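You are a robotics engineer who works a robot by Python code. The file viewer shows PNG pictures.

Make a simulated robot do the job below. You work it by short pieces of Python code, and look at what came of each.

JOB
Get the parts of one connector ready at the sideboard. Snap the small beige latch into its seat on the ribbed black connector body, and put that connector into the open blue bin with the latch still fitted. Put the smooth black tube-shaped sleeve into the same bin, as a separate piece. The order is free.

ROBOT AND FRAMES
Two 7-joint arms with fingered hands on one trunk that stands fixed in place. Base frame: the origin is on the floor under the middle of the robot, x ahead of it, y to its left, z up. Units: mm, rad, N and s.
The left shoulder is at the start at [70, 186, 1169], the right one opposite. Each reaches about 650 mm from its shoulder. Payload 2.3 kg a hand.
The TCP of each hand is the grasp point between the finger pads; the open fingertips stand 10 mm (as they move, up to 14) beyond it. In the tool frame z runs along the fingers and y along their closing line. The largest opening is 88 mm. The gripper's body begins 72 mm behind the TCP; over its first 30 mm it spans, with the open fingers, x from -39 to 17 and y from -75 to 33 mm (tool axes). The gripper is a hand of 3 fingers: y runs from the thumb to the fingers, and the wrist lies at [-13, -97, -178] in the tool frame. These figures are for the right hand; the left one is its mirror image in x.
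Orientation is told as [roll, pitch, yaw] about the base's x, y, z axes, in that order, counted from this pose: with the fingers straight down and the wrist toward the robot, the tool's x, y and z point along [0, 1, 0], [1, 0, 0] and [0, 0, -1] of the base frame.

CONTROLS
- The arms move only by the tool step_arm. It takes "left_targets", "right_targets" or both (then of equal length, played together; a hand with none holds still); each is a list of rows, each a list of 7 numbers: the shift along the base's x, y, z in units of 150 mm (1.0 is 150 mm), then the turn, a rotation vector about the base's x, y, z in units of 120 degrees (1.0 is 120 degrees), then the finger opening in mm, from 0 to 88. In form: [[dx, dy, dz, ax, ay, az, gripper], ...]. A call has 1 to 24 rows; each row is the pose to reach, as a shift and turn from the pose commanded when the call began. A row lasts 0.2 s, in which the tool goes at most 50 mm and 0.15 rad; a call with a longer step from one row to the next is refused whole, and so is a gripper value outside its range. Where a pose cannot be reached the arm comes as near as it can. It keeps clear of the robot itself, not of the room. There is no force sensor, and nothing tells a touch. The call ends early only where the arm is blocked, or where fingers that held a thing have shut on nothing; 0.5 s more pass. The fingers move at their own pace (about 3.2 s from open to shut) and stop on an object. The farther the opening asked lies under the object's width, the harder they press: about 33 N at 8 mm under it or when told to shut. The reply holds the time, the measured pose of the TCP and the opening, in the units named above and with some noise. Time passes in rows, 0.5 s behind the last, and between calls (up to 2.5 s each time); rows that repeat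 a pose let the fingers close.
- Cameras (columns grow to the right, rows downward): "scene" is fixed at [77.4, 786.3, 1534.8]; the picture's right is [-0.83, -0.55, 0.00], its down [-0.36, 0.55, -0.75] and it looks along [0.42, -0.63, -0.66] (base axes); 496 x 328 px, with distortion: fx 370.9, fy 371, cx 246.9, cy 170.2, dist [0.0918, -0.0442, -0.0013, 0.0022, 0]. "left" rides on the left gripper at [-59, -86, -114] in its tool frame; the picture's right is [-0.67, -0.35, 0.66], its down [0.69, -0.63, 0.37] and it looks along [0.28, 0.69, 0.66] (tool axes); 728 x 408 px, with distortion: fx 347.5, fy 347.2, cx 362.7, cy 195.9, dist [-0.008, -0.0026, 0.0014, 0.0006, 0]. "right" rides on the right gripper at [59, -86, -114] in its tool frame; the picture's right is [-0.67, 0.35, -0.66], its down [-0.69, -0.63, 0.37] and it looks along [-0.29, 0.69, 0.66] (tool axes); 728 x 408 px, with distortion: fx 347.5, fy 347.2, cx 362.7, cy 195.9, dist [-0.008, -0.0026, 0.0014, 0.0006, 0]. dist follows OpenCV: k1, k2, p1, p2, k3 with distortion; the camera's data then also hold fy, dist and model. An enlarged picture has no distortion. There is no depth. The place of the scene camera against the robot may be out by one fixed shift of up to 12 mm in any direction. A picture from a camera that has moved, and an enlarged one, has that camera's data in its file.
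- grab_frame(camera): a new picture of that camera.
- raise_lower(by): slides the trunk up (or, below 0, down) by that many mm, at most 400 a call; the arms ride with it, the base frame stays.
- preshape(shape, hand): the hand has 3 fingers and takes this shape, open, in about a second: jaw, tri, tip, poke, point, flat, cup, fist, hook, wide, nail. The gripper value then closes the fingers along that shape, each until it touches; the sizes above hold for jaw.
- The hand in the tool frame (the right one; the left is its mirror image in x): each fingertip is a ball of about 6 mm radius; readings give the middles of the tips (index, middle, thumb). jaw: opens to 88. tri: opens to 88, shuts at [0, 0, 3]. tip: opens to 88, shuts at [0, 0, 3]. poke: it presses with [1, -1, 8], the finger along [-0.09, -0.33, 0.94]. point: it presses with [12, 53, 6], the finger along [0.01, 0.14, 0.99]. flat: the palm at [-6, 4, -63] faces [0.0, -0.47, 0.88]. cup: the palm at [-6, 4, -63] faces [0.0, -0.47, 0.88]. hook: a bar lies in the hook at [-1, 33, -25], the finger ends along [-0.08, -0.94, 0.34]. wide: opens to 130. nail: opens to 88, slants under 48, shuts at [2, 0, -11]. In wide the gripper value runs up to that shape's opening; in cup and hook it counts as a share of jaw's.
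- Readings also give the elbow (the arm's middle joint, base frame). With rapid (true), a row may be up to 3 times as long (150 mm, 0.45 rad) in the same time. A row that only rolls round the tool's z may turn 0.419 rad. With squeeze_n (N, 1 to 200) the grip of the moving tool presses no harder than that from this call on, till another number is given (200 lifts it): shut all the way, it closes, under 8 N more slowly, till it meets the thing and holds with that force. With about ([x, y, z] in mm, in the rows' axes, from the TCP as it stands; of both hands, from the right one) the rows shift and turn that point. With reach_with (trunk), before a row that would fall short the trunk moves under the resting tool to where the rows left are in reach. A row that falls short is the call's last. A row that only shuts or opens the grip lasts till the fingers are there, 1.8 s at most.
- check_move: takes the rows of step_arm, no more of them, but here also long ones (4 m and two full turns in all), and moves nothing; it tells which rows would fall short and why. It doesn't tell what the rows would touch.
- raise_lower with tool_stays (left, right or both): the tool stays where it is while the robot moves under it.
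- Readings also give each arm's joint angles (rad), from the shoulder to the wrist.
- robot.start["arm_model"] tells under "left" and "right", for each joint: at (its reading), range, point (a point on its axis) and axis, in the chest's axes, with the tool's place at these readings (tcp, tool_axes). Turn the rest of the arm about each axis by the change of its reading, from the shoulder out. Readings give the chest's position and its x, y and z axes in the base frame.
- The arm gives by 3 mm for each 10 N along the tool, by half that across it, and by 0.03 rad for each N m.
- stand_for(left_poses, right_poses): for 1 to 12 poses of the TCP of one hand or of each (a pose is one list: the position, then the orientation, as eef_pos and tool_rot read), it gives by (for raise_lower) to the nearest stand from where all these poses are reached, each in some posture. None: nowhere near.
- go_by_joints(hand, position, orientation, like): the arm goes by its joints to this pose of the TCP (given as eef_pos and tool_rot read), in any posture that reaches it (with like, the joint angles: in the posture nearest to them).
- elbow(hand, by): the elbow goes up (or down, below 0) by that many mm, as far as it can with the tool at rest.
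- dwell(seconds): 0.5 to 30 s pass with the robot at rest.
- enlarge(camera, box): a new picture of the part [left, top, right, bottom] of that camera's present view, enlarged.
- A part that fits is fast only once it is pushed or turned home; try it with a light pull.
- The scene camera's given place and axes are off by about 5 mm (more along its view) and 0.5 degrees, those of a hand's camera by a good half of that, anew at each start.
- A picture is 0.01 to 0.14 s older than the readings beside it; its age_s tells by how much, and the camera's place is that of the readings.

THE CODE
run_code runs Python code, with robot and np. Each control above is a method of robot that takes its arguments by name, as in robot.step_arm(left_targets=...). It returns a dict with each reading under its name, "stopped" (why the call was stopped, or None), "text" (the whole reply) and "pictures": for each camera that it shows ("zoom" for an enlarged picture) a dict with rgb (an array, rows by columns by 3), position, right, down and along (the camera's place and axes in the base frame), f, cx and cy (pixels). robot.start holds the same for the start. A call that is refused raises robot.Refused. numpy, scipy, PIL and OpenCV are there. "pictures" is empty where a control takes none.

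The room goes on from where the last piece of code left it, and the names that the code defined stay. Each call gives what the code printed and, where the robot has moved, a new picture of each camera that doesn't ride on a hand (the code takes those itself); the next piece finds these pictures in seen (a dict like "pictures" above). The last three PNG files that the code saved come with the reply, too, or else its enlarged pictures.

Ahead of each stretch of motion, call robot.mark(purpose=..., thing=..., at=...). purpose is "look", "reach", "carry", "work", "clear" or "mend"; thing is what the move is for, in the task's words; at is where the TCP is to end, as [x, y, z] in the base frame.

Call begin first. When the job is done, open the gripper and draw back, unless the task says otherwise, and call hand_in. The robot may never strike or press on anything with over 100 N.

Request:
begin()

```text
The code runs in /workdir/runs/start0.
clock: 0.0
left_eef_pos: [266.4, 369.5, 1155.9]
left_tool_rot: [0.001, -0.001, 0.001]
left_finger_gap: 87.5
left_shape: jaw
left_fingertips: [[-5.4, 49.1, 2.2], [9.0, 50.1, 3.2], [0.2, -50.1, 0.5]]
left_joint angles: [2.731, -0.164, -1.477, 2.026, -2.03, 1.354, 1.353]
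left_elbow: [163.3, 171.8, 1380.8]
right_eef_pos: [449.1, 10.7, 1101.9]
right_tool_rot: [-0.001, 0.001, 0.002]
right_finger_gap: 87.9
right_shape: jaw
right_fingertips: [[5.2, 49.0, 1.8], [-9.2, 49.4, 2.4], [-0.4, -49.2, 0.9]]
right_joint angles: [2.492, -0.023, 0.852, 1.525, 1.963, 0.892, -1.836]
right_elbow: [219.9, -163.4, 1343.9]
trunk travel left (down, up): [-727.0, 113.0]
chest position: [4.4, 3.1, 1170.0]
chest axes: [[1.0, 0.0002, -0.0039], [-0.0002, 1.0, -0.0018], [0.0039, 0.0018, 1.0]]
at 0 s; pictures: scene
```

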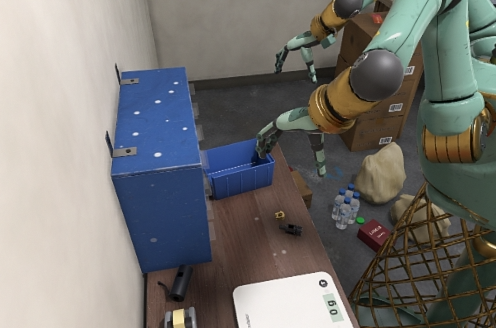

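```python
import numpy as np, cv2
from PIL import Image
print(robot.start.keys())
print(robot.start['arm_model'])
def save(p,name):
    Image.fromarray(p['rgb']).save(name)
for c in ['left','right']:
    r=robot.grab_frame(camera=c)
    p=r['pictures'][c]
    print({k:v for k,v in p.items() if k!='rgb'})
    save(p,c+'0.png')
    globals()[c+'0']=p
r=robot.enlarge(camera='scene',box=[130,110,380,328])
p=r['pictures']['zoom']
print({k:v for k,v in p.items() if k!='rgb'}, p['rgb'].shape)
save(p,'z0.png')
```

```text
dict_keys(['stopped', 'text', 'clock', 'left_eef_pos', 'left_tool_rot', 'left_finger_gap', 'left_shape', 'left_fingertips', 'left_joint angles', 'left_elbow', 'right_eef_pos', 'right_tool_rot', 'right_finger_gap', 'right_shape', 'right_fingertips', 'right_joint angles', 'right_elbow', 'trunk travel left (down, up)', 'chest position', 'chest axes', 'pictures', 'arm_model'])
{'left': {'at': [2.73127, -0.16424, -1.47707, 2.02615, -2.02947, 1.3542, 1.35315], 'range': [[-1.15192, 2.96706], [-0.40143, 2.56563], [-2.56563, 2.56563], [0.03491, 2.51327], [-2.86234, 2.86234], [-2.00713, 2.00713], [-3.00197, 3.00197]], 'point': [[65.5, 130.1, 0.2], [65.5, 183.8, 0.3], [92.3, 172.5, 62.5], [158.2, 168.6, 210.2], [165.3, 239.7, 210.1], [160.1, 376.8, 167.6], [193.5, 376.9, 123.9]], 'axis': [[0.0, -1.0, -0.0018], [-0.9185, -0.0007, 0.3955], [-0.3901, 0.1652, -0.9058], [-0.9084, 0.0917, 0.4079], [0.0365, -0.9546, 0.2957], [-0.7757, -0.2136, -0.5938], [-0.6075, -0.0023, 0.7944]], 'slides': [False, False, False, False, False, False, False], 'tcp': [258.2, 364.6, -9.6], 'tool_axes': [[0.0005, 1.0, 0.0032], [1.0, -0.0005, 0.0071], [0.0071, 0.0032, -1.0]]}, 'right': {'at': [2.49285, -0.02339, 0.85172, 1.52507, 1.96419, 0.89204, -1.83609], 'range': [[-1.15192, 2.96706], [-0.40143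, 2.56563], [-2.56563, 2.56563], [0.03491, 2.51327], [-2.86234, 2.86234], [-2.00713, 2.00713], [-3.00197, 3.00197]], 'point': [[65.5, -134.3, -0.3], [65.5, -188.1, -0.4], [106.8, -186.5, 54.5], [214.9, -165.7, 173.0], [264.8, -115.1, 166.7], [342.8, -6.9, 113.3], [376.2, -6.7, 69.6]], 'axis': [[0.0, -1.0, -0.0018], [0.7991, 0.0011, -0.6012], [0.601, 0.022, 0.799], [-0.6106, 0.6577, 0.4412], [0.5427, 0.7532, -0.3717], [-0.7668, 0.2636, -0.5853], [0.6076, 0.0037, -0.7943]], 'slides': [False, False, False, False, False, False, False], 'tcp': [440.9, 6.6, -63.7], 'tool_axes': [[-0.0011, 1.0, 0.0038], [1.0, 0.0011, 0.0072], [0.0072, 0.0039, -1.0]]}}
{'position': array([ 180.8,  310.2, 1272.4]), 'right': array([-0.3492, -0.6703, -0.6549]), 'down': array([-0.6305,  0.685 , -0.365 ]), 'along': array([ 0.6932,  0.2855, -0.6618]), 'f': 347.5, 'cx': 362.7, 'cy': 195.9, 'fy': 347.2, 'dist': array([-0.008 , -0.0026,  0.0014,  0.0006,  0.    ]), 'model': 'radial', 'age_s': 0.037}
{'position': array([ 363. ,   69.7, 1217.1]), 'right': array([ 0.35  , -0.6701,  0.6545]), 'down': array([-0.6296, -0.6857, -0.3653]), 'along': array([ 0.6936, -0.2843, -0.6619]), 'f': 347.5, 'cx': 362.7, 'cy': 195.9, 'fy': 347.2, 'dist': array([-0.008 , -0.0026,  0.0014,  0.0006,  0.    ]), 'model': 'radial', 'age_s': 0.04}
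{'position': array([  77.4,  786.3, 1534.8]), 'right': array([-0.8323, -0.5544,  0.    ]), 'down': array([-0.3638,  0.5462, -0.7545]), 'along': array([ 0.4183, -0.6279, -0.6563]), 'f': 557.8, 'cx': 236.5, 'cy': 90.0, 'age_s': 0.03} (324, 496, 3)
at 0 s; pictures: left0.png, right0.png, z0.png
```

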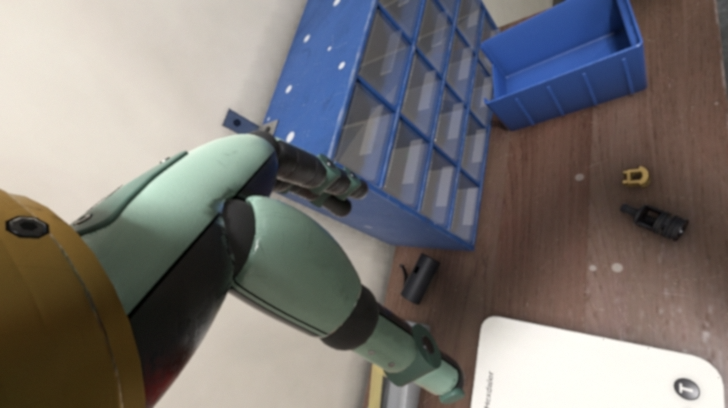

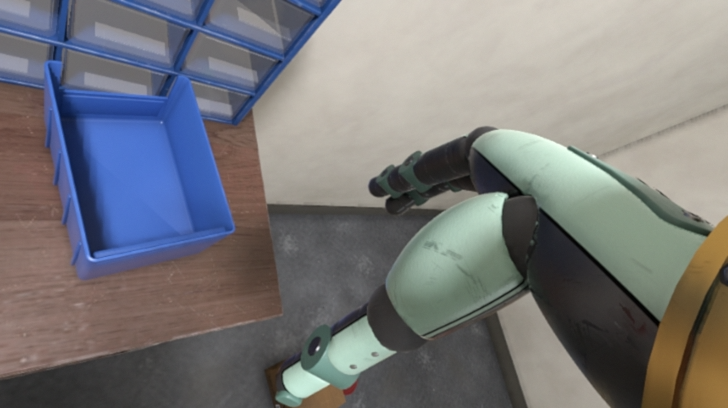

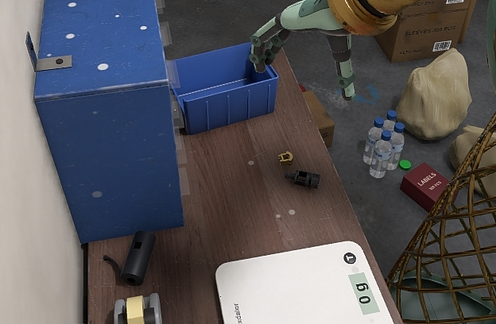

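```python
def zoom(cam,box,name,scale=None):
    r=robot.enlarge(camera=cam,box=box)
    p=r['pictures']['zoom']
    im=Image.fromarray(p['rgb'])
    if scale: im=im.resize((im.width*scale,im.height*scale),Image.BICUBIC)
    im.save(name)
    print(name,p['rgb'].shape,{k:v for k,v in p.items() if k!='rgb'})
    return p
zl1=zoom('left',[590,155,710,255],'zl1.png',2)
zs1=zoom('scene',[262,200,322,240],'zs1.png',2)
zl2=zoom('left',[380,240,480,315],'zl2.png',2)
```

```text
zl1.png (409, 728, 3) {'position': array([ 180.8,  310.2, 1272.4]), 'right': array([-0.3492, -0.6703, -0.6549]), 'down': array([-0.6305,  0.685 , -0.365 ]), 'along': array([ 0.6932,  0.2855, -0.6618]), 'f': 1405.3, 'cx': -805.8, 'cy': 169.0, 'age_s': 0.037}
zs1.png (324, 496, 3) {'position': array([  77.4,  786.3, 1534.8]), 'right': array([-0.8323, -0.5544,  0.    ]), 'down': array([-0.3638,  0.5462, -0.7545]), 'along': array([ 0.4183, -0.6279, -0.6563]), 'f': 3017.6, 'cx': -117.1, 'cy': -241.7, 'age_s': 0.03}
zl2.png (409, 728, 3) {'position': array([ 180.8,  310.2, 1272.4]), 'right': array([-0.3492, -0.6703, -0.6549]), 'down': array([-0.6305,  0.685 , -0.365 ]), 'along': array([ 0.6932,  0.2855, -0.6618]), 'f': 1893.4, 'cx': -3.0, 'cy': -240.5, 'age_s': 0.037}
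at 0 s; pictures: zl1.png, zs1.png, zl2.png
```

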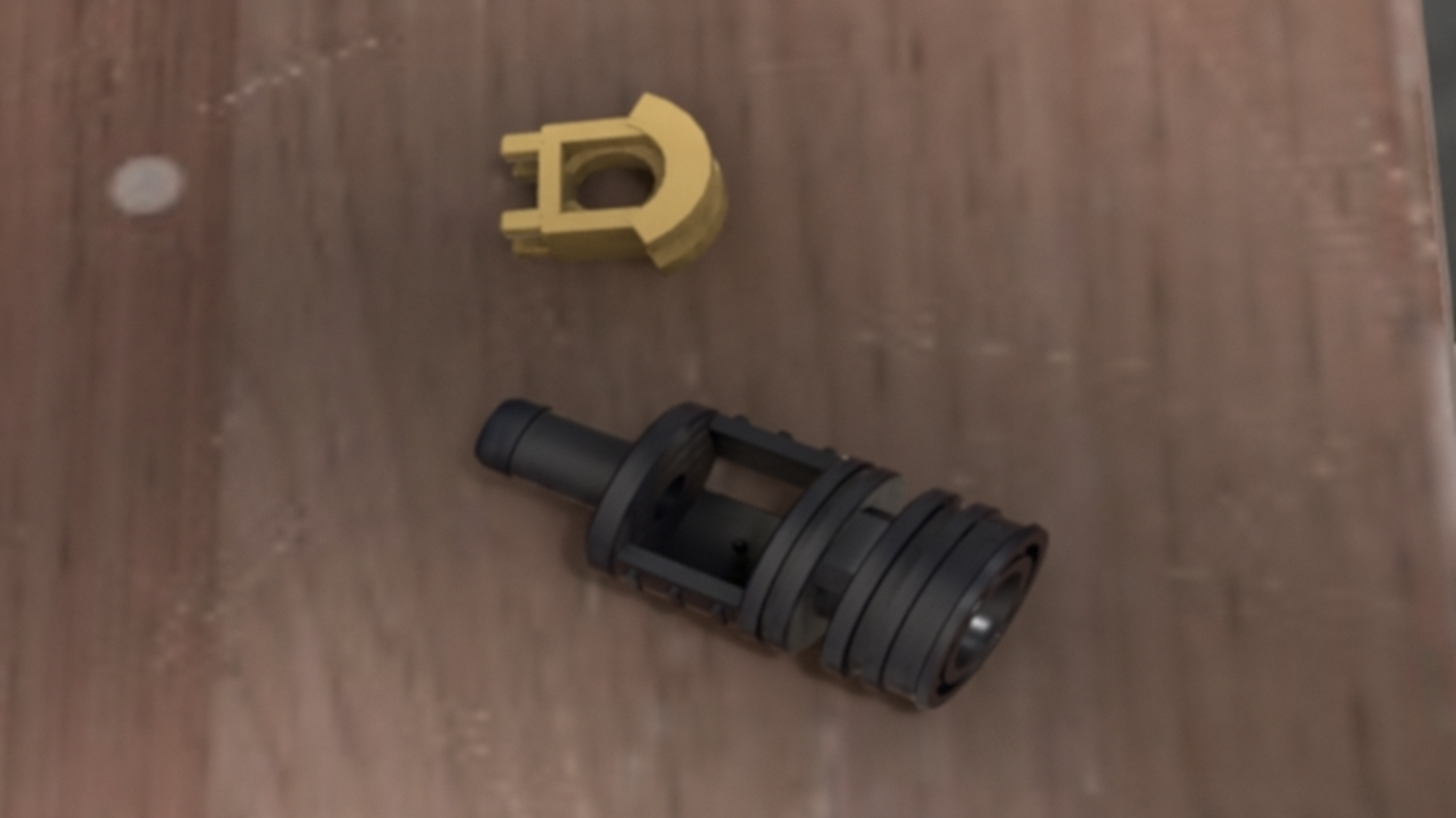

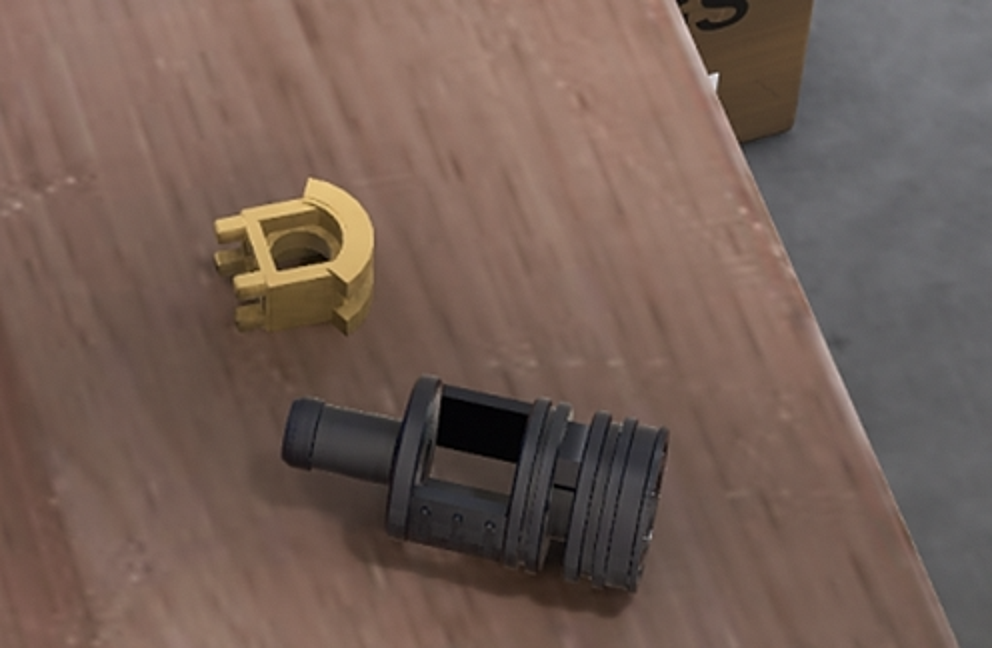

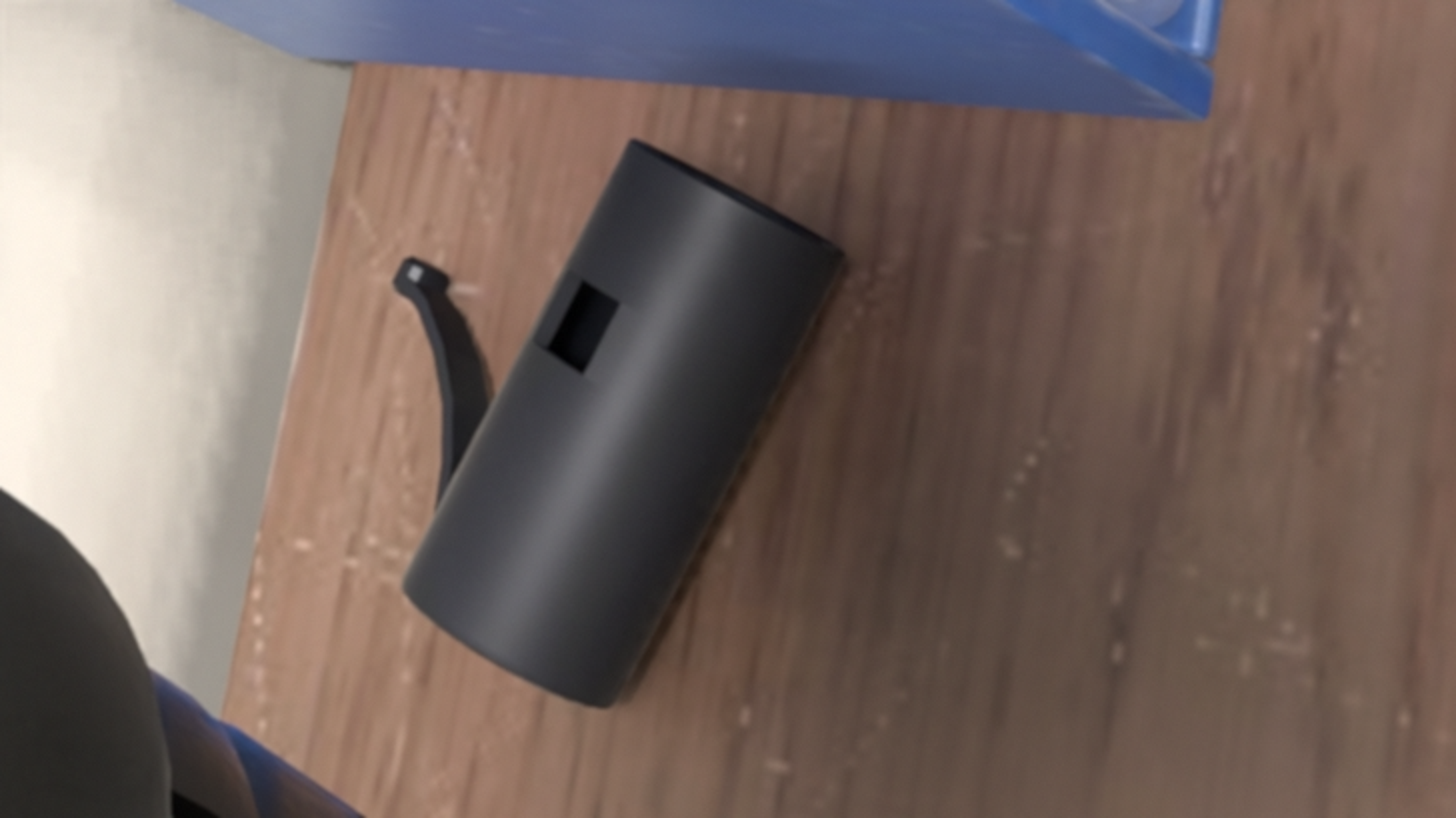

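```python
zl3=zoom('left',[615,195,695,245],'zl3.png',2)
zs2=zoom('scene',[276,218,306,238],'zs2.png',2)
zl4=zoom('left',[615,160,660,190],'zl4.png',2)
```

```text
zl3.png (409, 728, 3) {'position': array([ 180.8,  310.2, 1272.4]), 'right': array([-0.3492, -0.6703, -0.6549]), 'down': array([-0.6305,  0.685 , -0.365 ]), 'along': array([ 0.6932,  0.2855, -0.6618]), 'f': 2813.0, 'cx': -2016.5, 'cy': 10.9, 'age_s': 0.037}
zs2.png (324, 496, 3) {'position': array([  77.4,  786.3, 1534.8]), 'right': array([-0.8323, -0.5544,  0.    ]), 'down': array([-0.3638,  0.5462, -0.7545]), 'along': array([ 0.4183, -0.6279, -0.6563]), 'f': 5751.1, 'cx': -432.5, 'cy': -730.7, 'age_s': 0.03}
zl4.png (409, 728, 3) {'position': array([ 180.8,  310.2, 1272.4]), 'right': array([-0.3492, -0.6703, -0.6549]), 'down': array([-0.6305,  0.685 , -0.365 ]), 'along': array([ 0.6932,  0.2855, -0.6618]), 'f': 4675.2, 'cx': -3351.5, 'cy': 491.9, 'age_s': 0.037}
at 0 s; pictures: zl3.png, zs2.png, zl4.png
```

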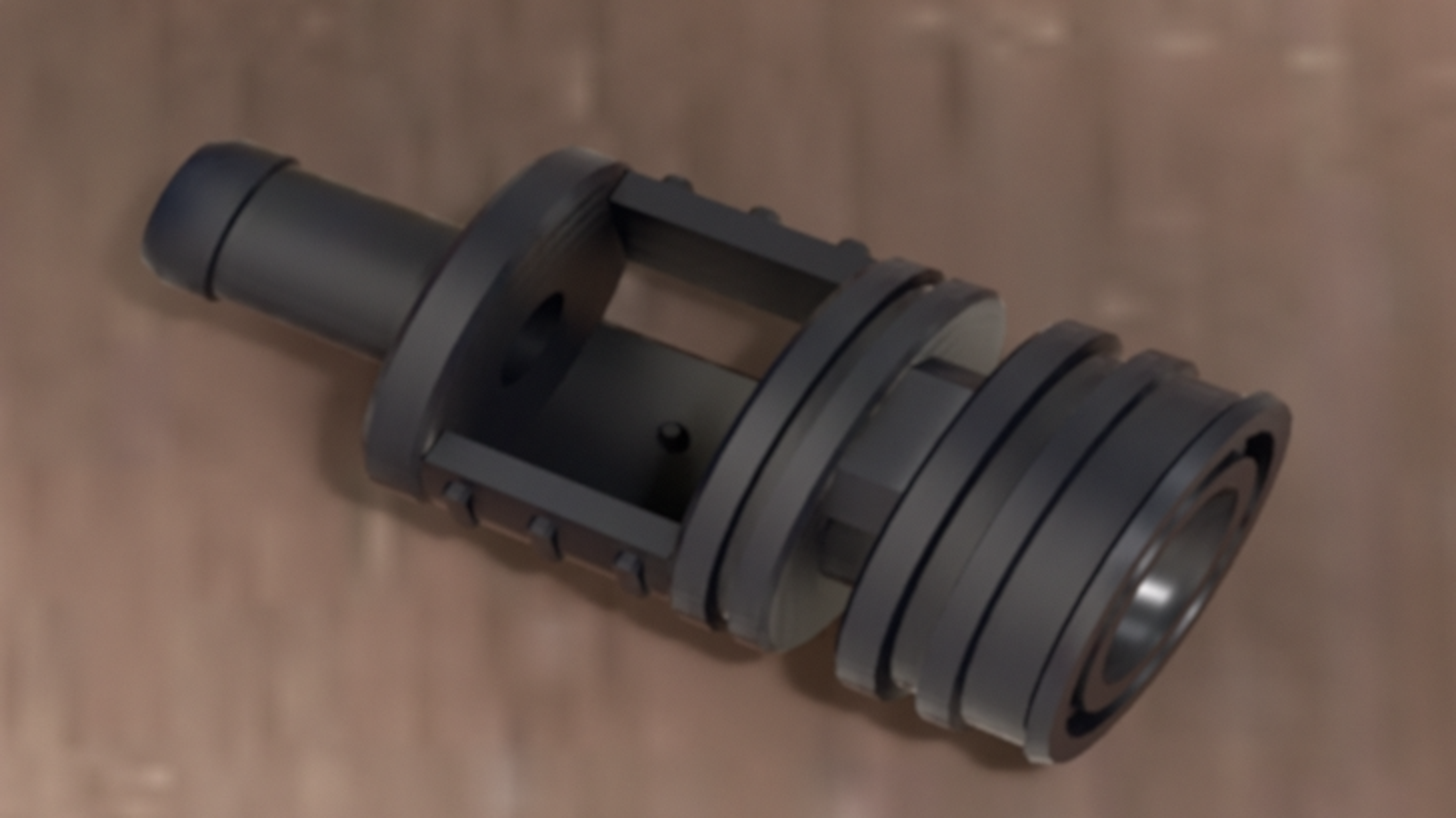

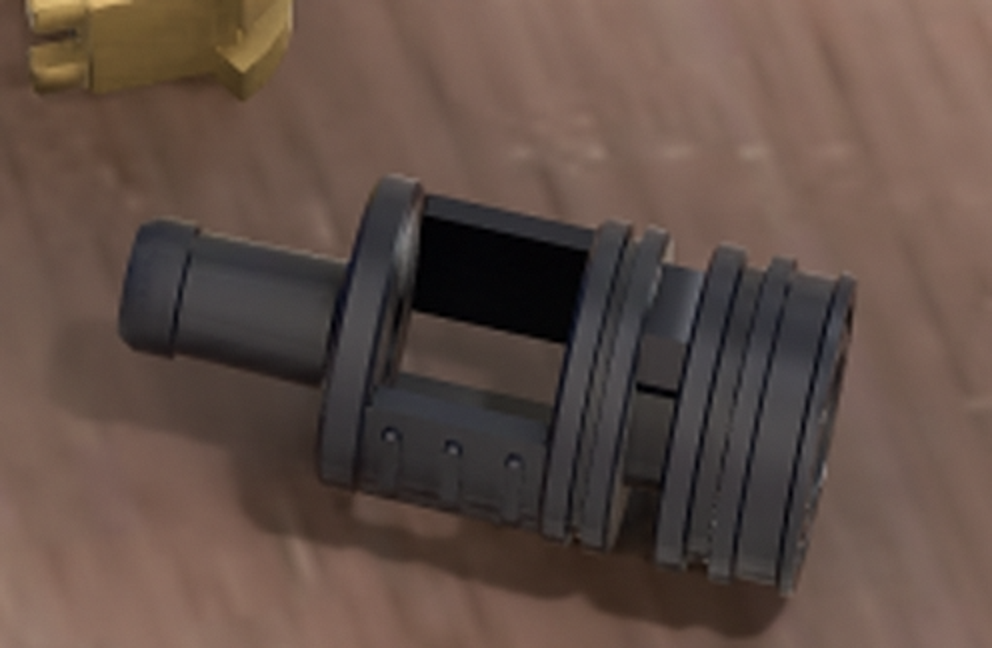

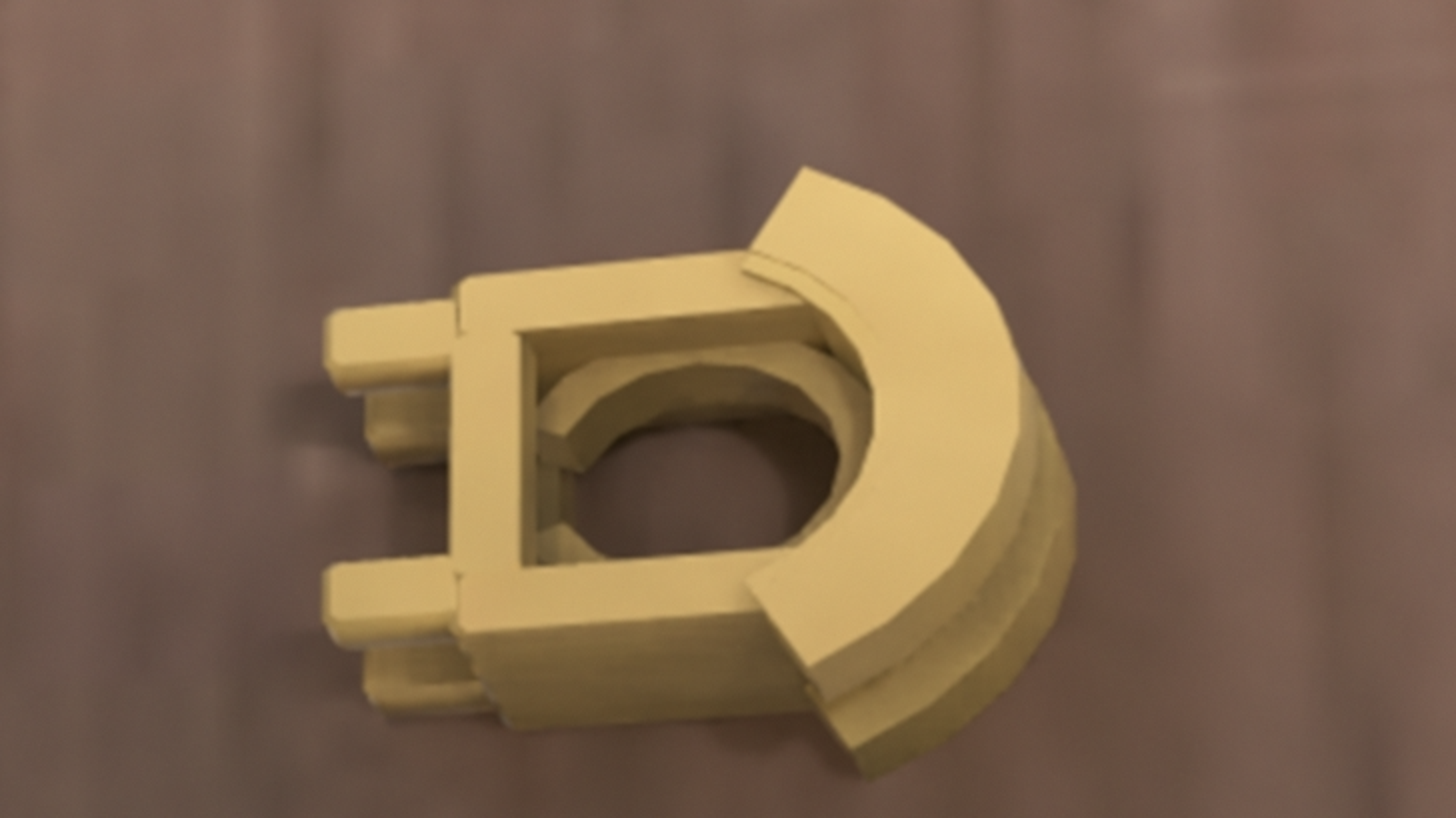

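```python
zs3=zoom('scene',[270,207,292,222],'zs3.png',2)
zs4=zoom('scene',[145,255,215,305],'zs4.png',2)
zs5=zoom('scene',[190,130,290,205],'zs5.png',2)
```

```text
zs3.png (324, 496, 3) {'position': array([  77.4,  786.3, 1534.8]), 'right': array([-0.8323, -0.5544,  0.    ]), 'down': array([-0.3638,  0.5462, -0.7545]), 'along': array([ 0.4183, -0.6279, -0.6563]), 'f': 5751.1, 'cx': -279.3, 'cy': -523.4, 'age_s': 0.03}
zs4.png (324, 496, 3) {'position': array([  77.4,  786.3, 1534.8]), 'right': array([-0.8323, -0.5544,  0.    ]), 'down': array([-0.3638,  0.5462, -0.7545]), 'along': array([ 0.4183, -0.6279, -0.6563]), 'f': 2436.1, 'cx': 683.7, 'cy': -552.3, 'age_s': 0.03}
zs5.png (324, 496, 3) {'position': array([  77.4,  786.3, 1534.8]), 'right': array([-0.8323, -0.5544,  0.    ]), 'down': array([-0.3638,  0.5462, -0.7545]), 'along': array([ 0.4183, -0.6279, -0.6563]), 'f': 1606.3, 'cx': 277.9, 'cy': 173.6, 'age_s': 0.03}
at 0 s; pictures: zs3.png, zs4.png, zs5.png
```

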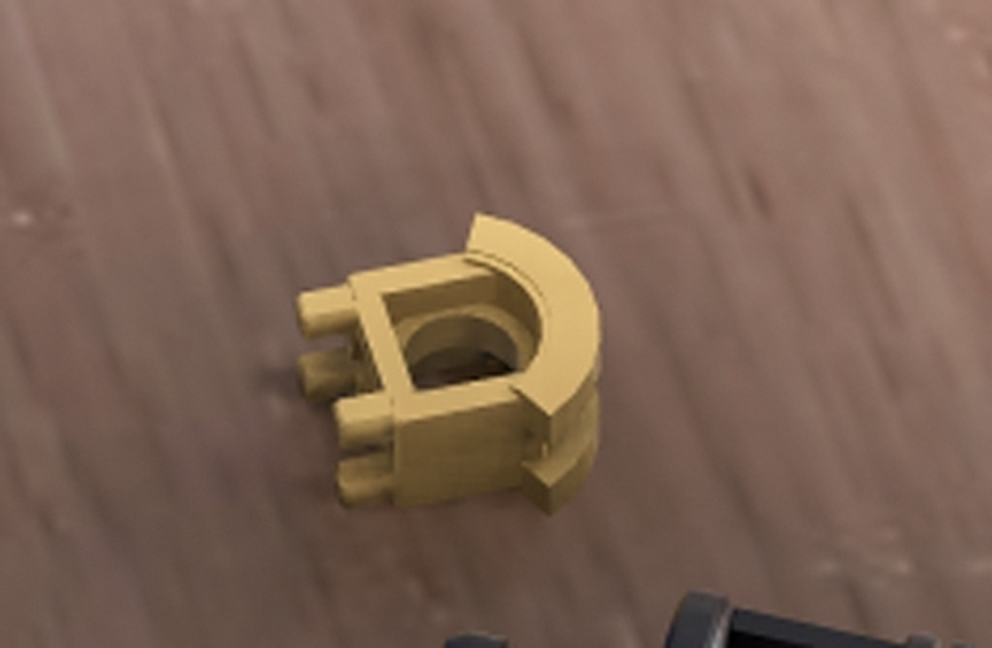

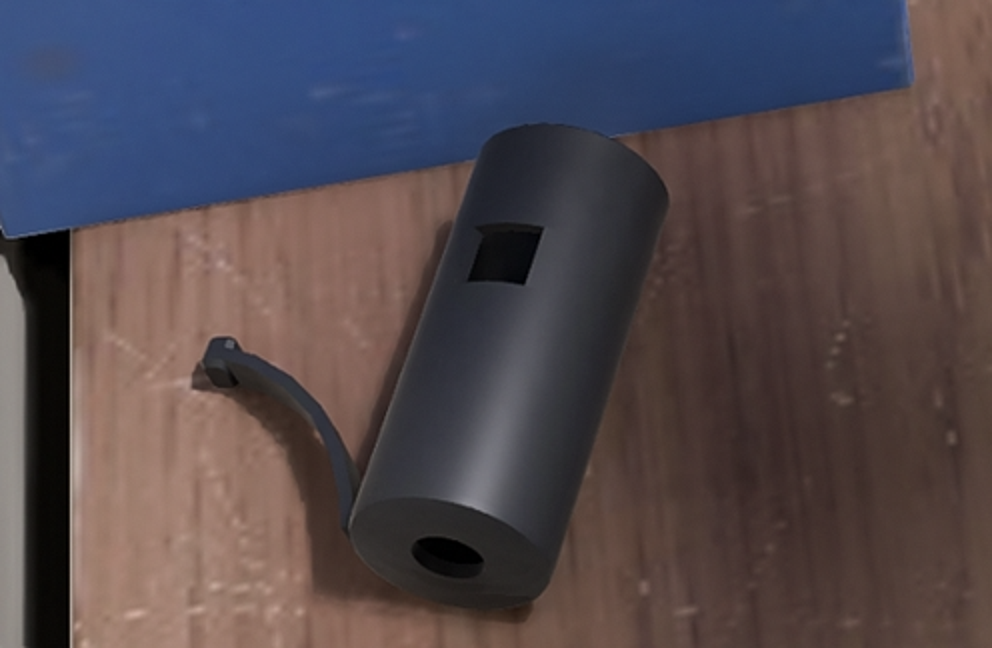

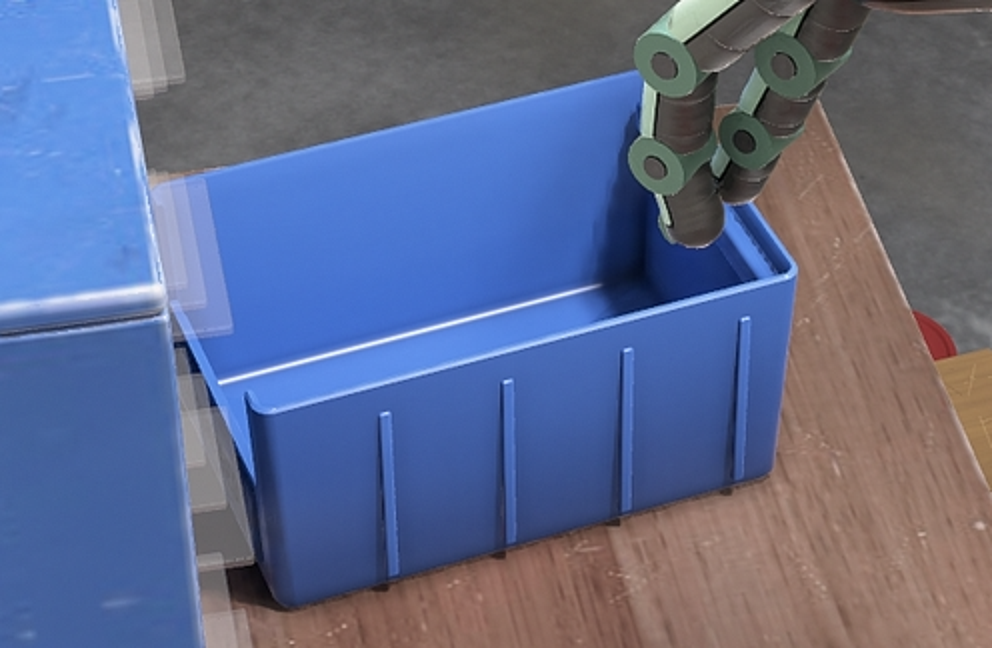

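```python
np.set_printoptions(precision=2,suppress=True)
def ray(p,u,v,s=1):
    u=(u+0.5)/s-0.5; v=(v+0.5)/s-0.5
    if 'dist' in p:
        K=np.array([[p['f'],0,p['cx']],[0,p['fy'],p['cy']],[0,0,1]])
        x,y=cv2.undistortPoints(np.array([[[u,v]]],float),K,np.array(p['dist'],float))[0,0]
    else:
        x=(u-p['cx'])/p['f']; y=(v-p['cy'])/p['f']
    d=p['right']*x+p['down']*y+p['along']
    return np.array(p['position'],float), d/np.linalg.norm(d)
def tri(*rays):
    A=np.zeros((3,3));b=np.zeros(3)
    for o,d in rays:
        M=np.eye(3)-np.outer(d,d);A+=M;b+=M@o
    x=np.linalg.solve(A,b)
    return x,[round(float(np.linalg.norm(np.cross(x-o,d))),2) for o,d in rays]
def onz(r,z):
    o,d=r; return o+d*(z-o[2])/d[2]
def proj(p,X,s=1):
    X=np.atleast_2d(X)-p['position']
    x=X@p['right']/(X@p['along']); y=X@p['down']/(X@p['along'])
    if 'dist' in p:
        k1,k2,p1,p2,k3=p['dist']; r2=x*x+y*y
        xx=x*(1+k1*r2+k2*r2*r2)+2*p1*x*y+p2*(r2+2*x*x); yy=y*(1+k1*r2+k2*r2*r2)+p1*(r2+2*y*y)+2*p2*x*y
        uv=np.c_[xx*p['f']+p['cx'],yy*p['fy']+p['cy']]
    else: uv=np.c_[x*p['f']+p['cx'],y*p['f']+p['cy']]
    return (uv+0.5)*s-0.5
pairs={'latch tip far':((zl4,805,166),(zs3,477,213)),
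'latch tip near':((zl4,812,668),(zs3,551,414)),
'latch tip near bottom':((zl4,874,780),(zs3,552,516)),
'latch in corner far':((zl4,516,331),(zs3,381,293)),
'latch in corner near':((zl4,522,567),(zs3,416,391)),
'spot':((zl1,147,185),None),
'win far-left outer':((zl3,630,172),(zs2,428,196)),
'win far-left inner':((zl3,612,202),(zs2,423,215)),
'win near-left inner':((zl3,447,432),(zs2,385,378)),
'rib1':((zl3,457,490),(zs2,390,434)),
'rib3':((zl3,627,562),(zs2,514,460)),
'cab corner':((zl2,1207,119),(zs4,912,86)),
'sleeve hole a':((zl2,584,372),(zs4,526,284)),
'sleeve hole b':((zl2,620,304),(zs4,543,228)),
'clip':((zl2,415,272),(zs4,229,344)),
}
for k,(a,b) in pairs.items():
    if b is None: continue
    print(k,*tri(ray(*a,2),ray(*b,2)))
```

```text
latch tip far [368.93 186.59 816.56] [3.28, 3.28]
latch tip near [352.4  202.99 816.99] [3.32, 3.32]
latch tip near bottom [351.84 202.31 804.13] [3.21, 3.21]
latch in corner far [371.62 197.88 815.24] [3.32, 3.32]
latch in corner near [363.73 205.53 815.05] [3.35, 3.35]
win far-left outer [327.9  216.72 821.57] [3.25, 3.25]
win far-left inner [327.09 218.92 821.83] [3.33, 3.33]
win near-left inner [321.08 236.66 823.43] [3.12, 3.12]
rib1 [319.13 238.56 819.68] [3.24, 3.24]
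rib3 [309.4  235.96 820.5 ] [3.23, 3.23]
cab corner [428.77 401.22 801.57] [3.53, 3.53]
sleeve hole a [442.28 484.43 834.04] [3.44, 3.44]
sleeve hole b [446.79 474.81 834.02] [3.64, 3.64]
clip [489.39 510.27 808.53] [3.75, 3.75]
at 0 s; pictures: none, as the robot has not moved
```

```python
sc0=robot.start['pictures']['scene']
def topview(p,z,x0,x1,y0,y1,res,name,grid=50):
    xs=np.arange(x1,x0,-res); ys=np.arange(y1,y0,-res)
    X,Y=np.meshgrid(xs,ys,indexing='ij')
    P=np.c_[X.ravel(),Y.ravel(),np.full(X.size,z)]
    uv=proj(p,P).astype(np.float32)
    im=cv2.remap(p['rgb'],uv[:,0].reshape(X.shape),uv[:,1].reshape(X.shape),cv2.INTER_CUBIC)
    im=np.ascontiguousarray(im)
    if grid:
        for x in np.arange(np.ceil(x0/grid)*grid,x1,grid):
            r=int(round((x1-x)/res)); cv2.line(im,(0,r),(im.shape[1],r),(0,255,0),1); cv2.putText(im,'%d'%x,(2,r-2),0,0.4,(255,255,0),1)
        for y in np.arange(np.ceil(y0/grid)*grid,y1,grid):
            c=int(round((y1-y)/res)); cv2.line(im,(c,0),(c,im.shape[0]),(0,255,0),1); cv2.putText(im,'%d'%y,(c+2,12),0,0.4,(255,255,0),1)
    if name: Image.fromarray(im).save(name)
    return im
topview(sc0,802,100,800,-200,750,1,'t1.png');topview(left0,802,100,800,-200,750,1,'t2.png');topview(right0,802,100,800,-200,750,1,'t3.png');
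```

```text
at 0 s; pictures: t1.png, t2.png, t3.png
```

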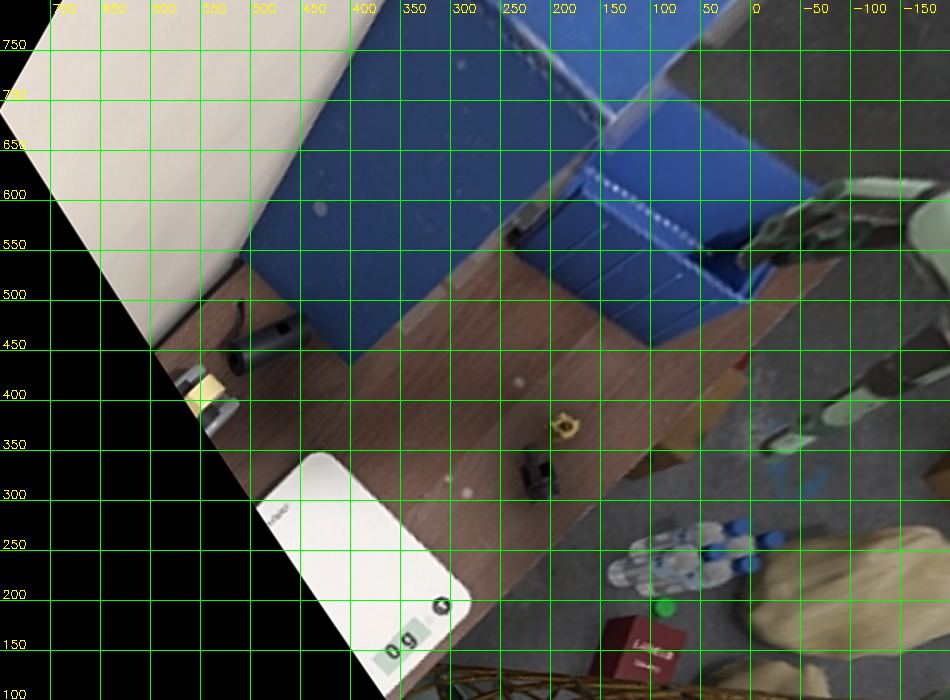

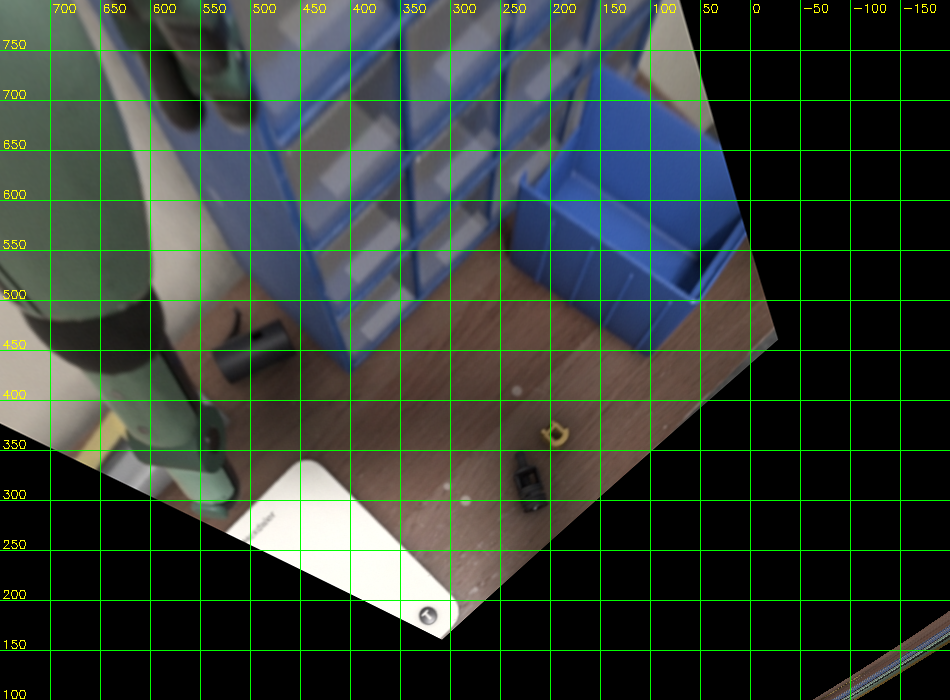

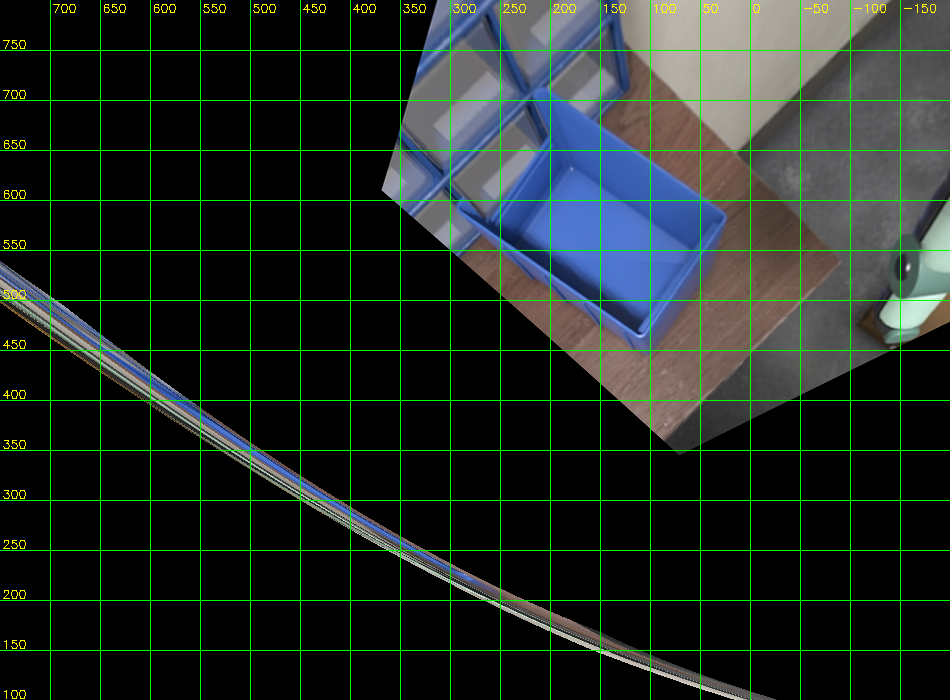

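```python
zl5=zoom('left',[465,0,665,135],'zl5.png',2)
zr5=zoom('right',[20,50,300,290],'zr5.png',2)
zs6=zoom('scene',[90,50,260,290],'zs6.png',2)
```

```text
zl5.png (409, 728, 3) {'position': array([ 180.8,  310.2, 1272.4]), 'right': array([-0.35, -0.67, -0.65]), 'down': array([-0.63,  0.69, -0.36]), 'along': array([ 0.69,  0.29, -0.66]), 'f': 1029.3, 'cx': -240.9, 'cy': 589.6, 'age_s': 0.037}
zr5.png (409, 728, 3) {'position': array([ 363. ,   69.7, 1217.1]), 'right': array([ 0.35, -0.67,  0.65]), 'down': array([-0.63, -0.69, -0.37]), 'along': array([ 0.69, -0.28, -0.66]), 'f': 582.8, 'cx': 648.8, 'cy': 249.7, 'age_s': 0.04}
zs6.png (324, 496, 3) {'position': array([  77.4,  786.3, 1534.8]), 'right': array([-0.83, -0.55,  0.  ]), 'down': array([-0.36,  0.55, -0.75]), 'along': array([ 0.42, -0.63, -0.66]), 'f': 505.9, 'cx': 344.6, 'cy': 162.1, 'age_s': 0.03}
at 0 s; pictures: zl5.png, zr5.png, zs6.png
```

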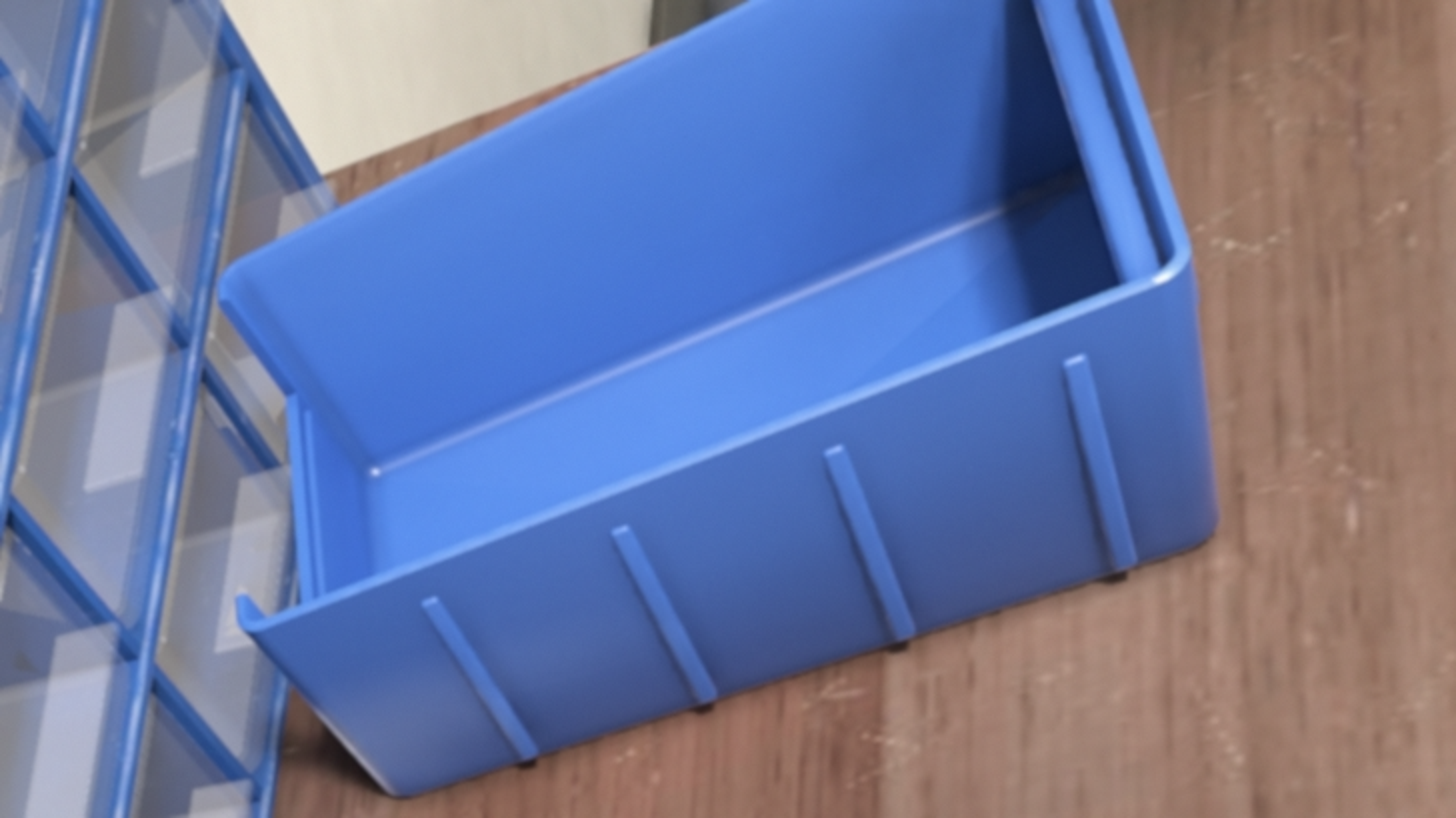

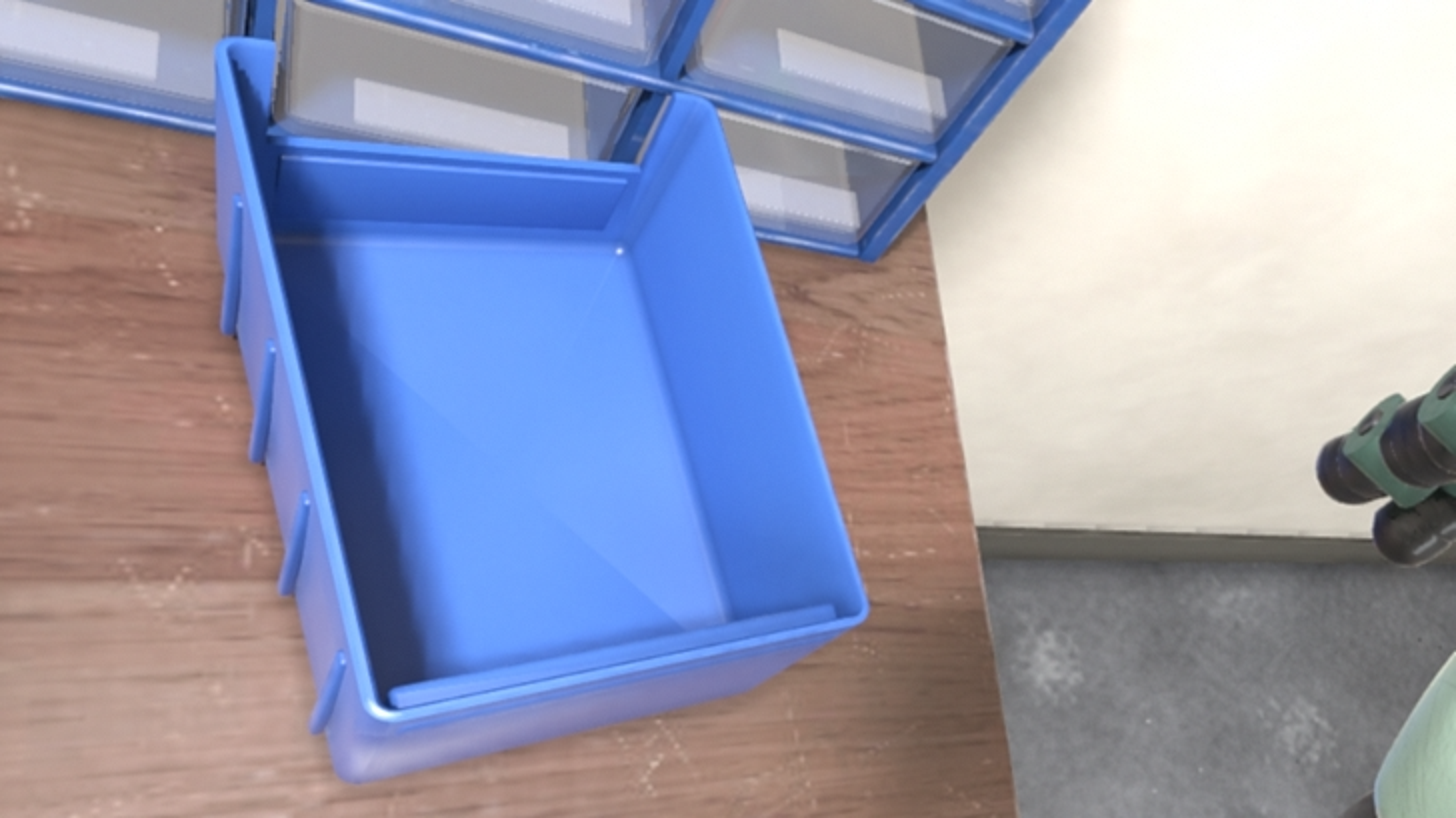

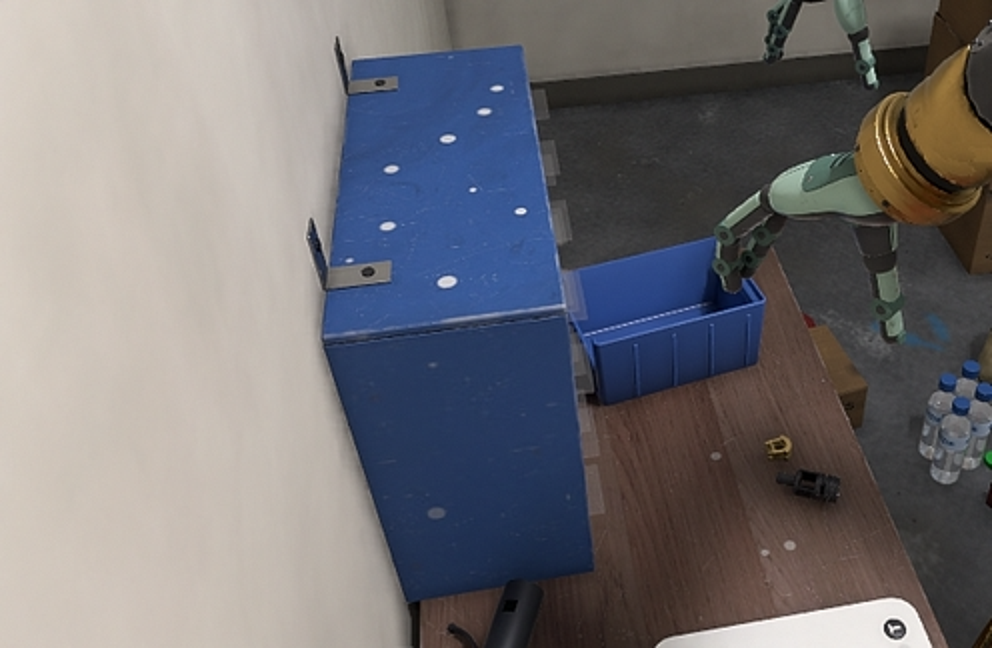

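```python
P={'rib1 top':[(zl5,430,600),(zr5,237,200),(zs5,385,413)],
'rib2 top':[(zl5,621,528),(zr5,271,345),(zs5,507,381)],
'rib3 top':[(zl5,834,450),(zr5,305,496),(zs5,628,349)],
'rib4 top':[(zl5,1075,358),(zr5,341,655),(zs5,745,317)],
'rim near':[(zl5,1178,268),(zr5,380,718),(zs5,793,273)],
'rim far':[(zl5,228,272),(zr5,708,100)],
'rim left':[(zl5,245,625),(zr5,222,44),(zs5,263,411)],
'lowfront far':[(zl5,293,393),(zr5,638,166)],
}
for k,v in P.items():
    print(k,*tri(*[ray(*a,2) for a in v[:2]]), '|',*tri(*[ray(*a,2) for a in v]))
print('cab top corner',tri(ray(zs6,563,308,2),(np.array([433,398,800.]),np.array([0,0,1.]))))
for z in [880]:
    print(onz(ray(zr5,865,615,2),z))
for uv in [(563,308),(323,338),(522,45),(352,60)]: print(onz(ray(zs6,*uv,2),1110))
print('cab far corner',onz(ray(zr5,874,261,2),800))
# latch outline on z=815
pts={'tipF':(805,166),'tipN':(812,668),'innerF':(745,255),'innerN':(747,582),'frameF':(460,277),'frameN':(460,633),'frameN2':(765,610),'pegF0':(326,312),'pegF1':(328,368),'pegN0':(325,566),'pegN1':(328,624),'crown':(1021,400),'crownin':(875,405),'a':(946,238),'b':(997,303),'c':(996,508),'d':(950,573),'e':(882,195),'f':(884,630)}
L={k:onz(ray(zl4,*v,2),815) for k,v in pts.items()}
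o=(L['tipF']+L['tipN'])/2; w=L['tipF']-L['tipN']; w/=np.linalg.norm(w); a=np.array([-w[1],w[0],0])
print(o,np.degrees(np.arctan2(a[1],a[0])))
for k,v in L.items(): print(k,round((v-o)@w,2),round((v-o)@a,2))
```

```text
rib1 top [518.23 215.5  875.69] [2.34, 2.34] | [518.25 214.96 878.71] [4.07, 0.99, 3.28]
rib2 top [495.54 182.42 875.51] [2.16, 2.16] | [495.74 182.09 878.53] [3.93, 0.81, 3.32]
rib3 top [472.84 149.69 874.91] [1.99, 1.99] | [472.71 149.49 878.87] [3.93, 0.72, 3.37]
rib4 top [449.85 116.6  875.29] [1.68, 1.68] | [449.94 116.71 879.41] [3.76, 0.39, 3.49]
rim near [442.37  99.96 884.51] [0.88, 0.88] | [442.5  100.25 889.05] [3.43, 0.5, 3.82]
rim far [638.68 178.74 885.57] [3.32, 3.32] | [638.68 178.74 885.57] [3.32, 3.32]
rim left [541.87 245.09 887.45] [2.05, 2.05] | [541.69 244.41 890.19] [3.63, 0.82, 2.95]
lowfront far [629.06 184.34 847.06] [2.98, 2.98] | [629.06 184.34 847.06] [2.98, 2.98]
cab top corner (array([ 434.62,  399.51, 1097.67]), [2.21, 2.21])
[542.58  32.8  880.  ]
[ 426.11  411.88 1110.  ]
[ 533.41  518.63 1110.  ]
[ 700.58  134.48 1110.  ]
[ 809.85  244.09 1110.  ]
cab far corner [714.45 120.27 800.  ]
[357.81 194.58 815.  ] 45.36689327159414
tipF 11.55 -0.0
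tipN -11.55 -0.0
innerF 7.61 2.03
innerN -7.48 2.09
frameF 7.62 11.68
frameN -9.07 11.7
frameN2 -8.8 1.51
pegF0 6.44 16.33
pegF1 3.76 16.25
pegN0 -5.58 16.34
pegN1 -8.3 16.23
crown 0.02 -6.9
crownin 0.24 -2.18
a 7.68 -4.59
b 4.52 -6.2
c -4.8 -6.03
d -7.61 -4.51
e 9.9 -2.52
f -10.01 -2.35
at 0 s; pictures: none, as the robot has not moved
```

```python
def gap(r1,r2):
    x,_=tri(r1,r2)
    p1=r1[0]+r1[1]*((x-r1[0])@r1[1]); p2=r2[0]+r2[1]*((x-r2[0])@r2[1])
    return p1-p2
sh=np.mean([gap(ray(*pairs[k][0],2),ray(*pairs[k][1],2)) for k in ['latch tip far','latch tip near','rib1','rib3','win far-left outer']],0)
print(sh)
def shifted(p,s):
    q=dict(p); q['position']=p['position']+s; return q
def enh(p,s=2,g=0.55,crop=None):
    a=(255*(p['rgb']/255.)**g).astype(np.uint8)
    im=Image.fromarray(a).resize((a.shape[1]*s,a.shape[0]*s),Image.BICUBIC)
    return np.array(im)
def avgzoom(cam,box,n=4):
    ps=[robot.enlarge(camera=cam,box=box)['pictures']['zoom'] for i in range(n)]
    q=dict(ps[0]); q['rgb']=np.mean([p['rgb'] for p in ps],0).astype(np.uint8)
    for k in ['position','right','down','along']: q[k]=np.mean([p[k] for p in ps],0)
    return q
Image.fromarray(enh(zl3)).save('a.png'); Image.fromarray(enh(zs2,3)).save('b.png')
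```

```text
[-6.19 -0.33 -2.  ]
at 0 s; pictures: a.png, b.png
```

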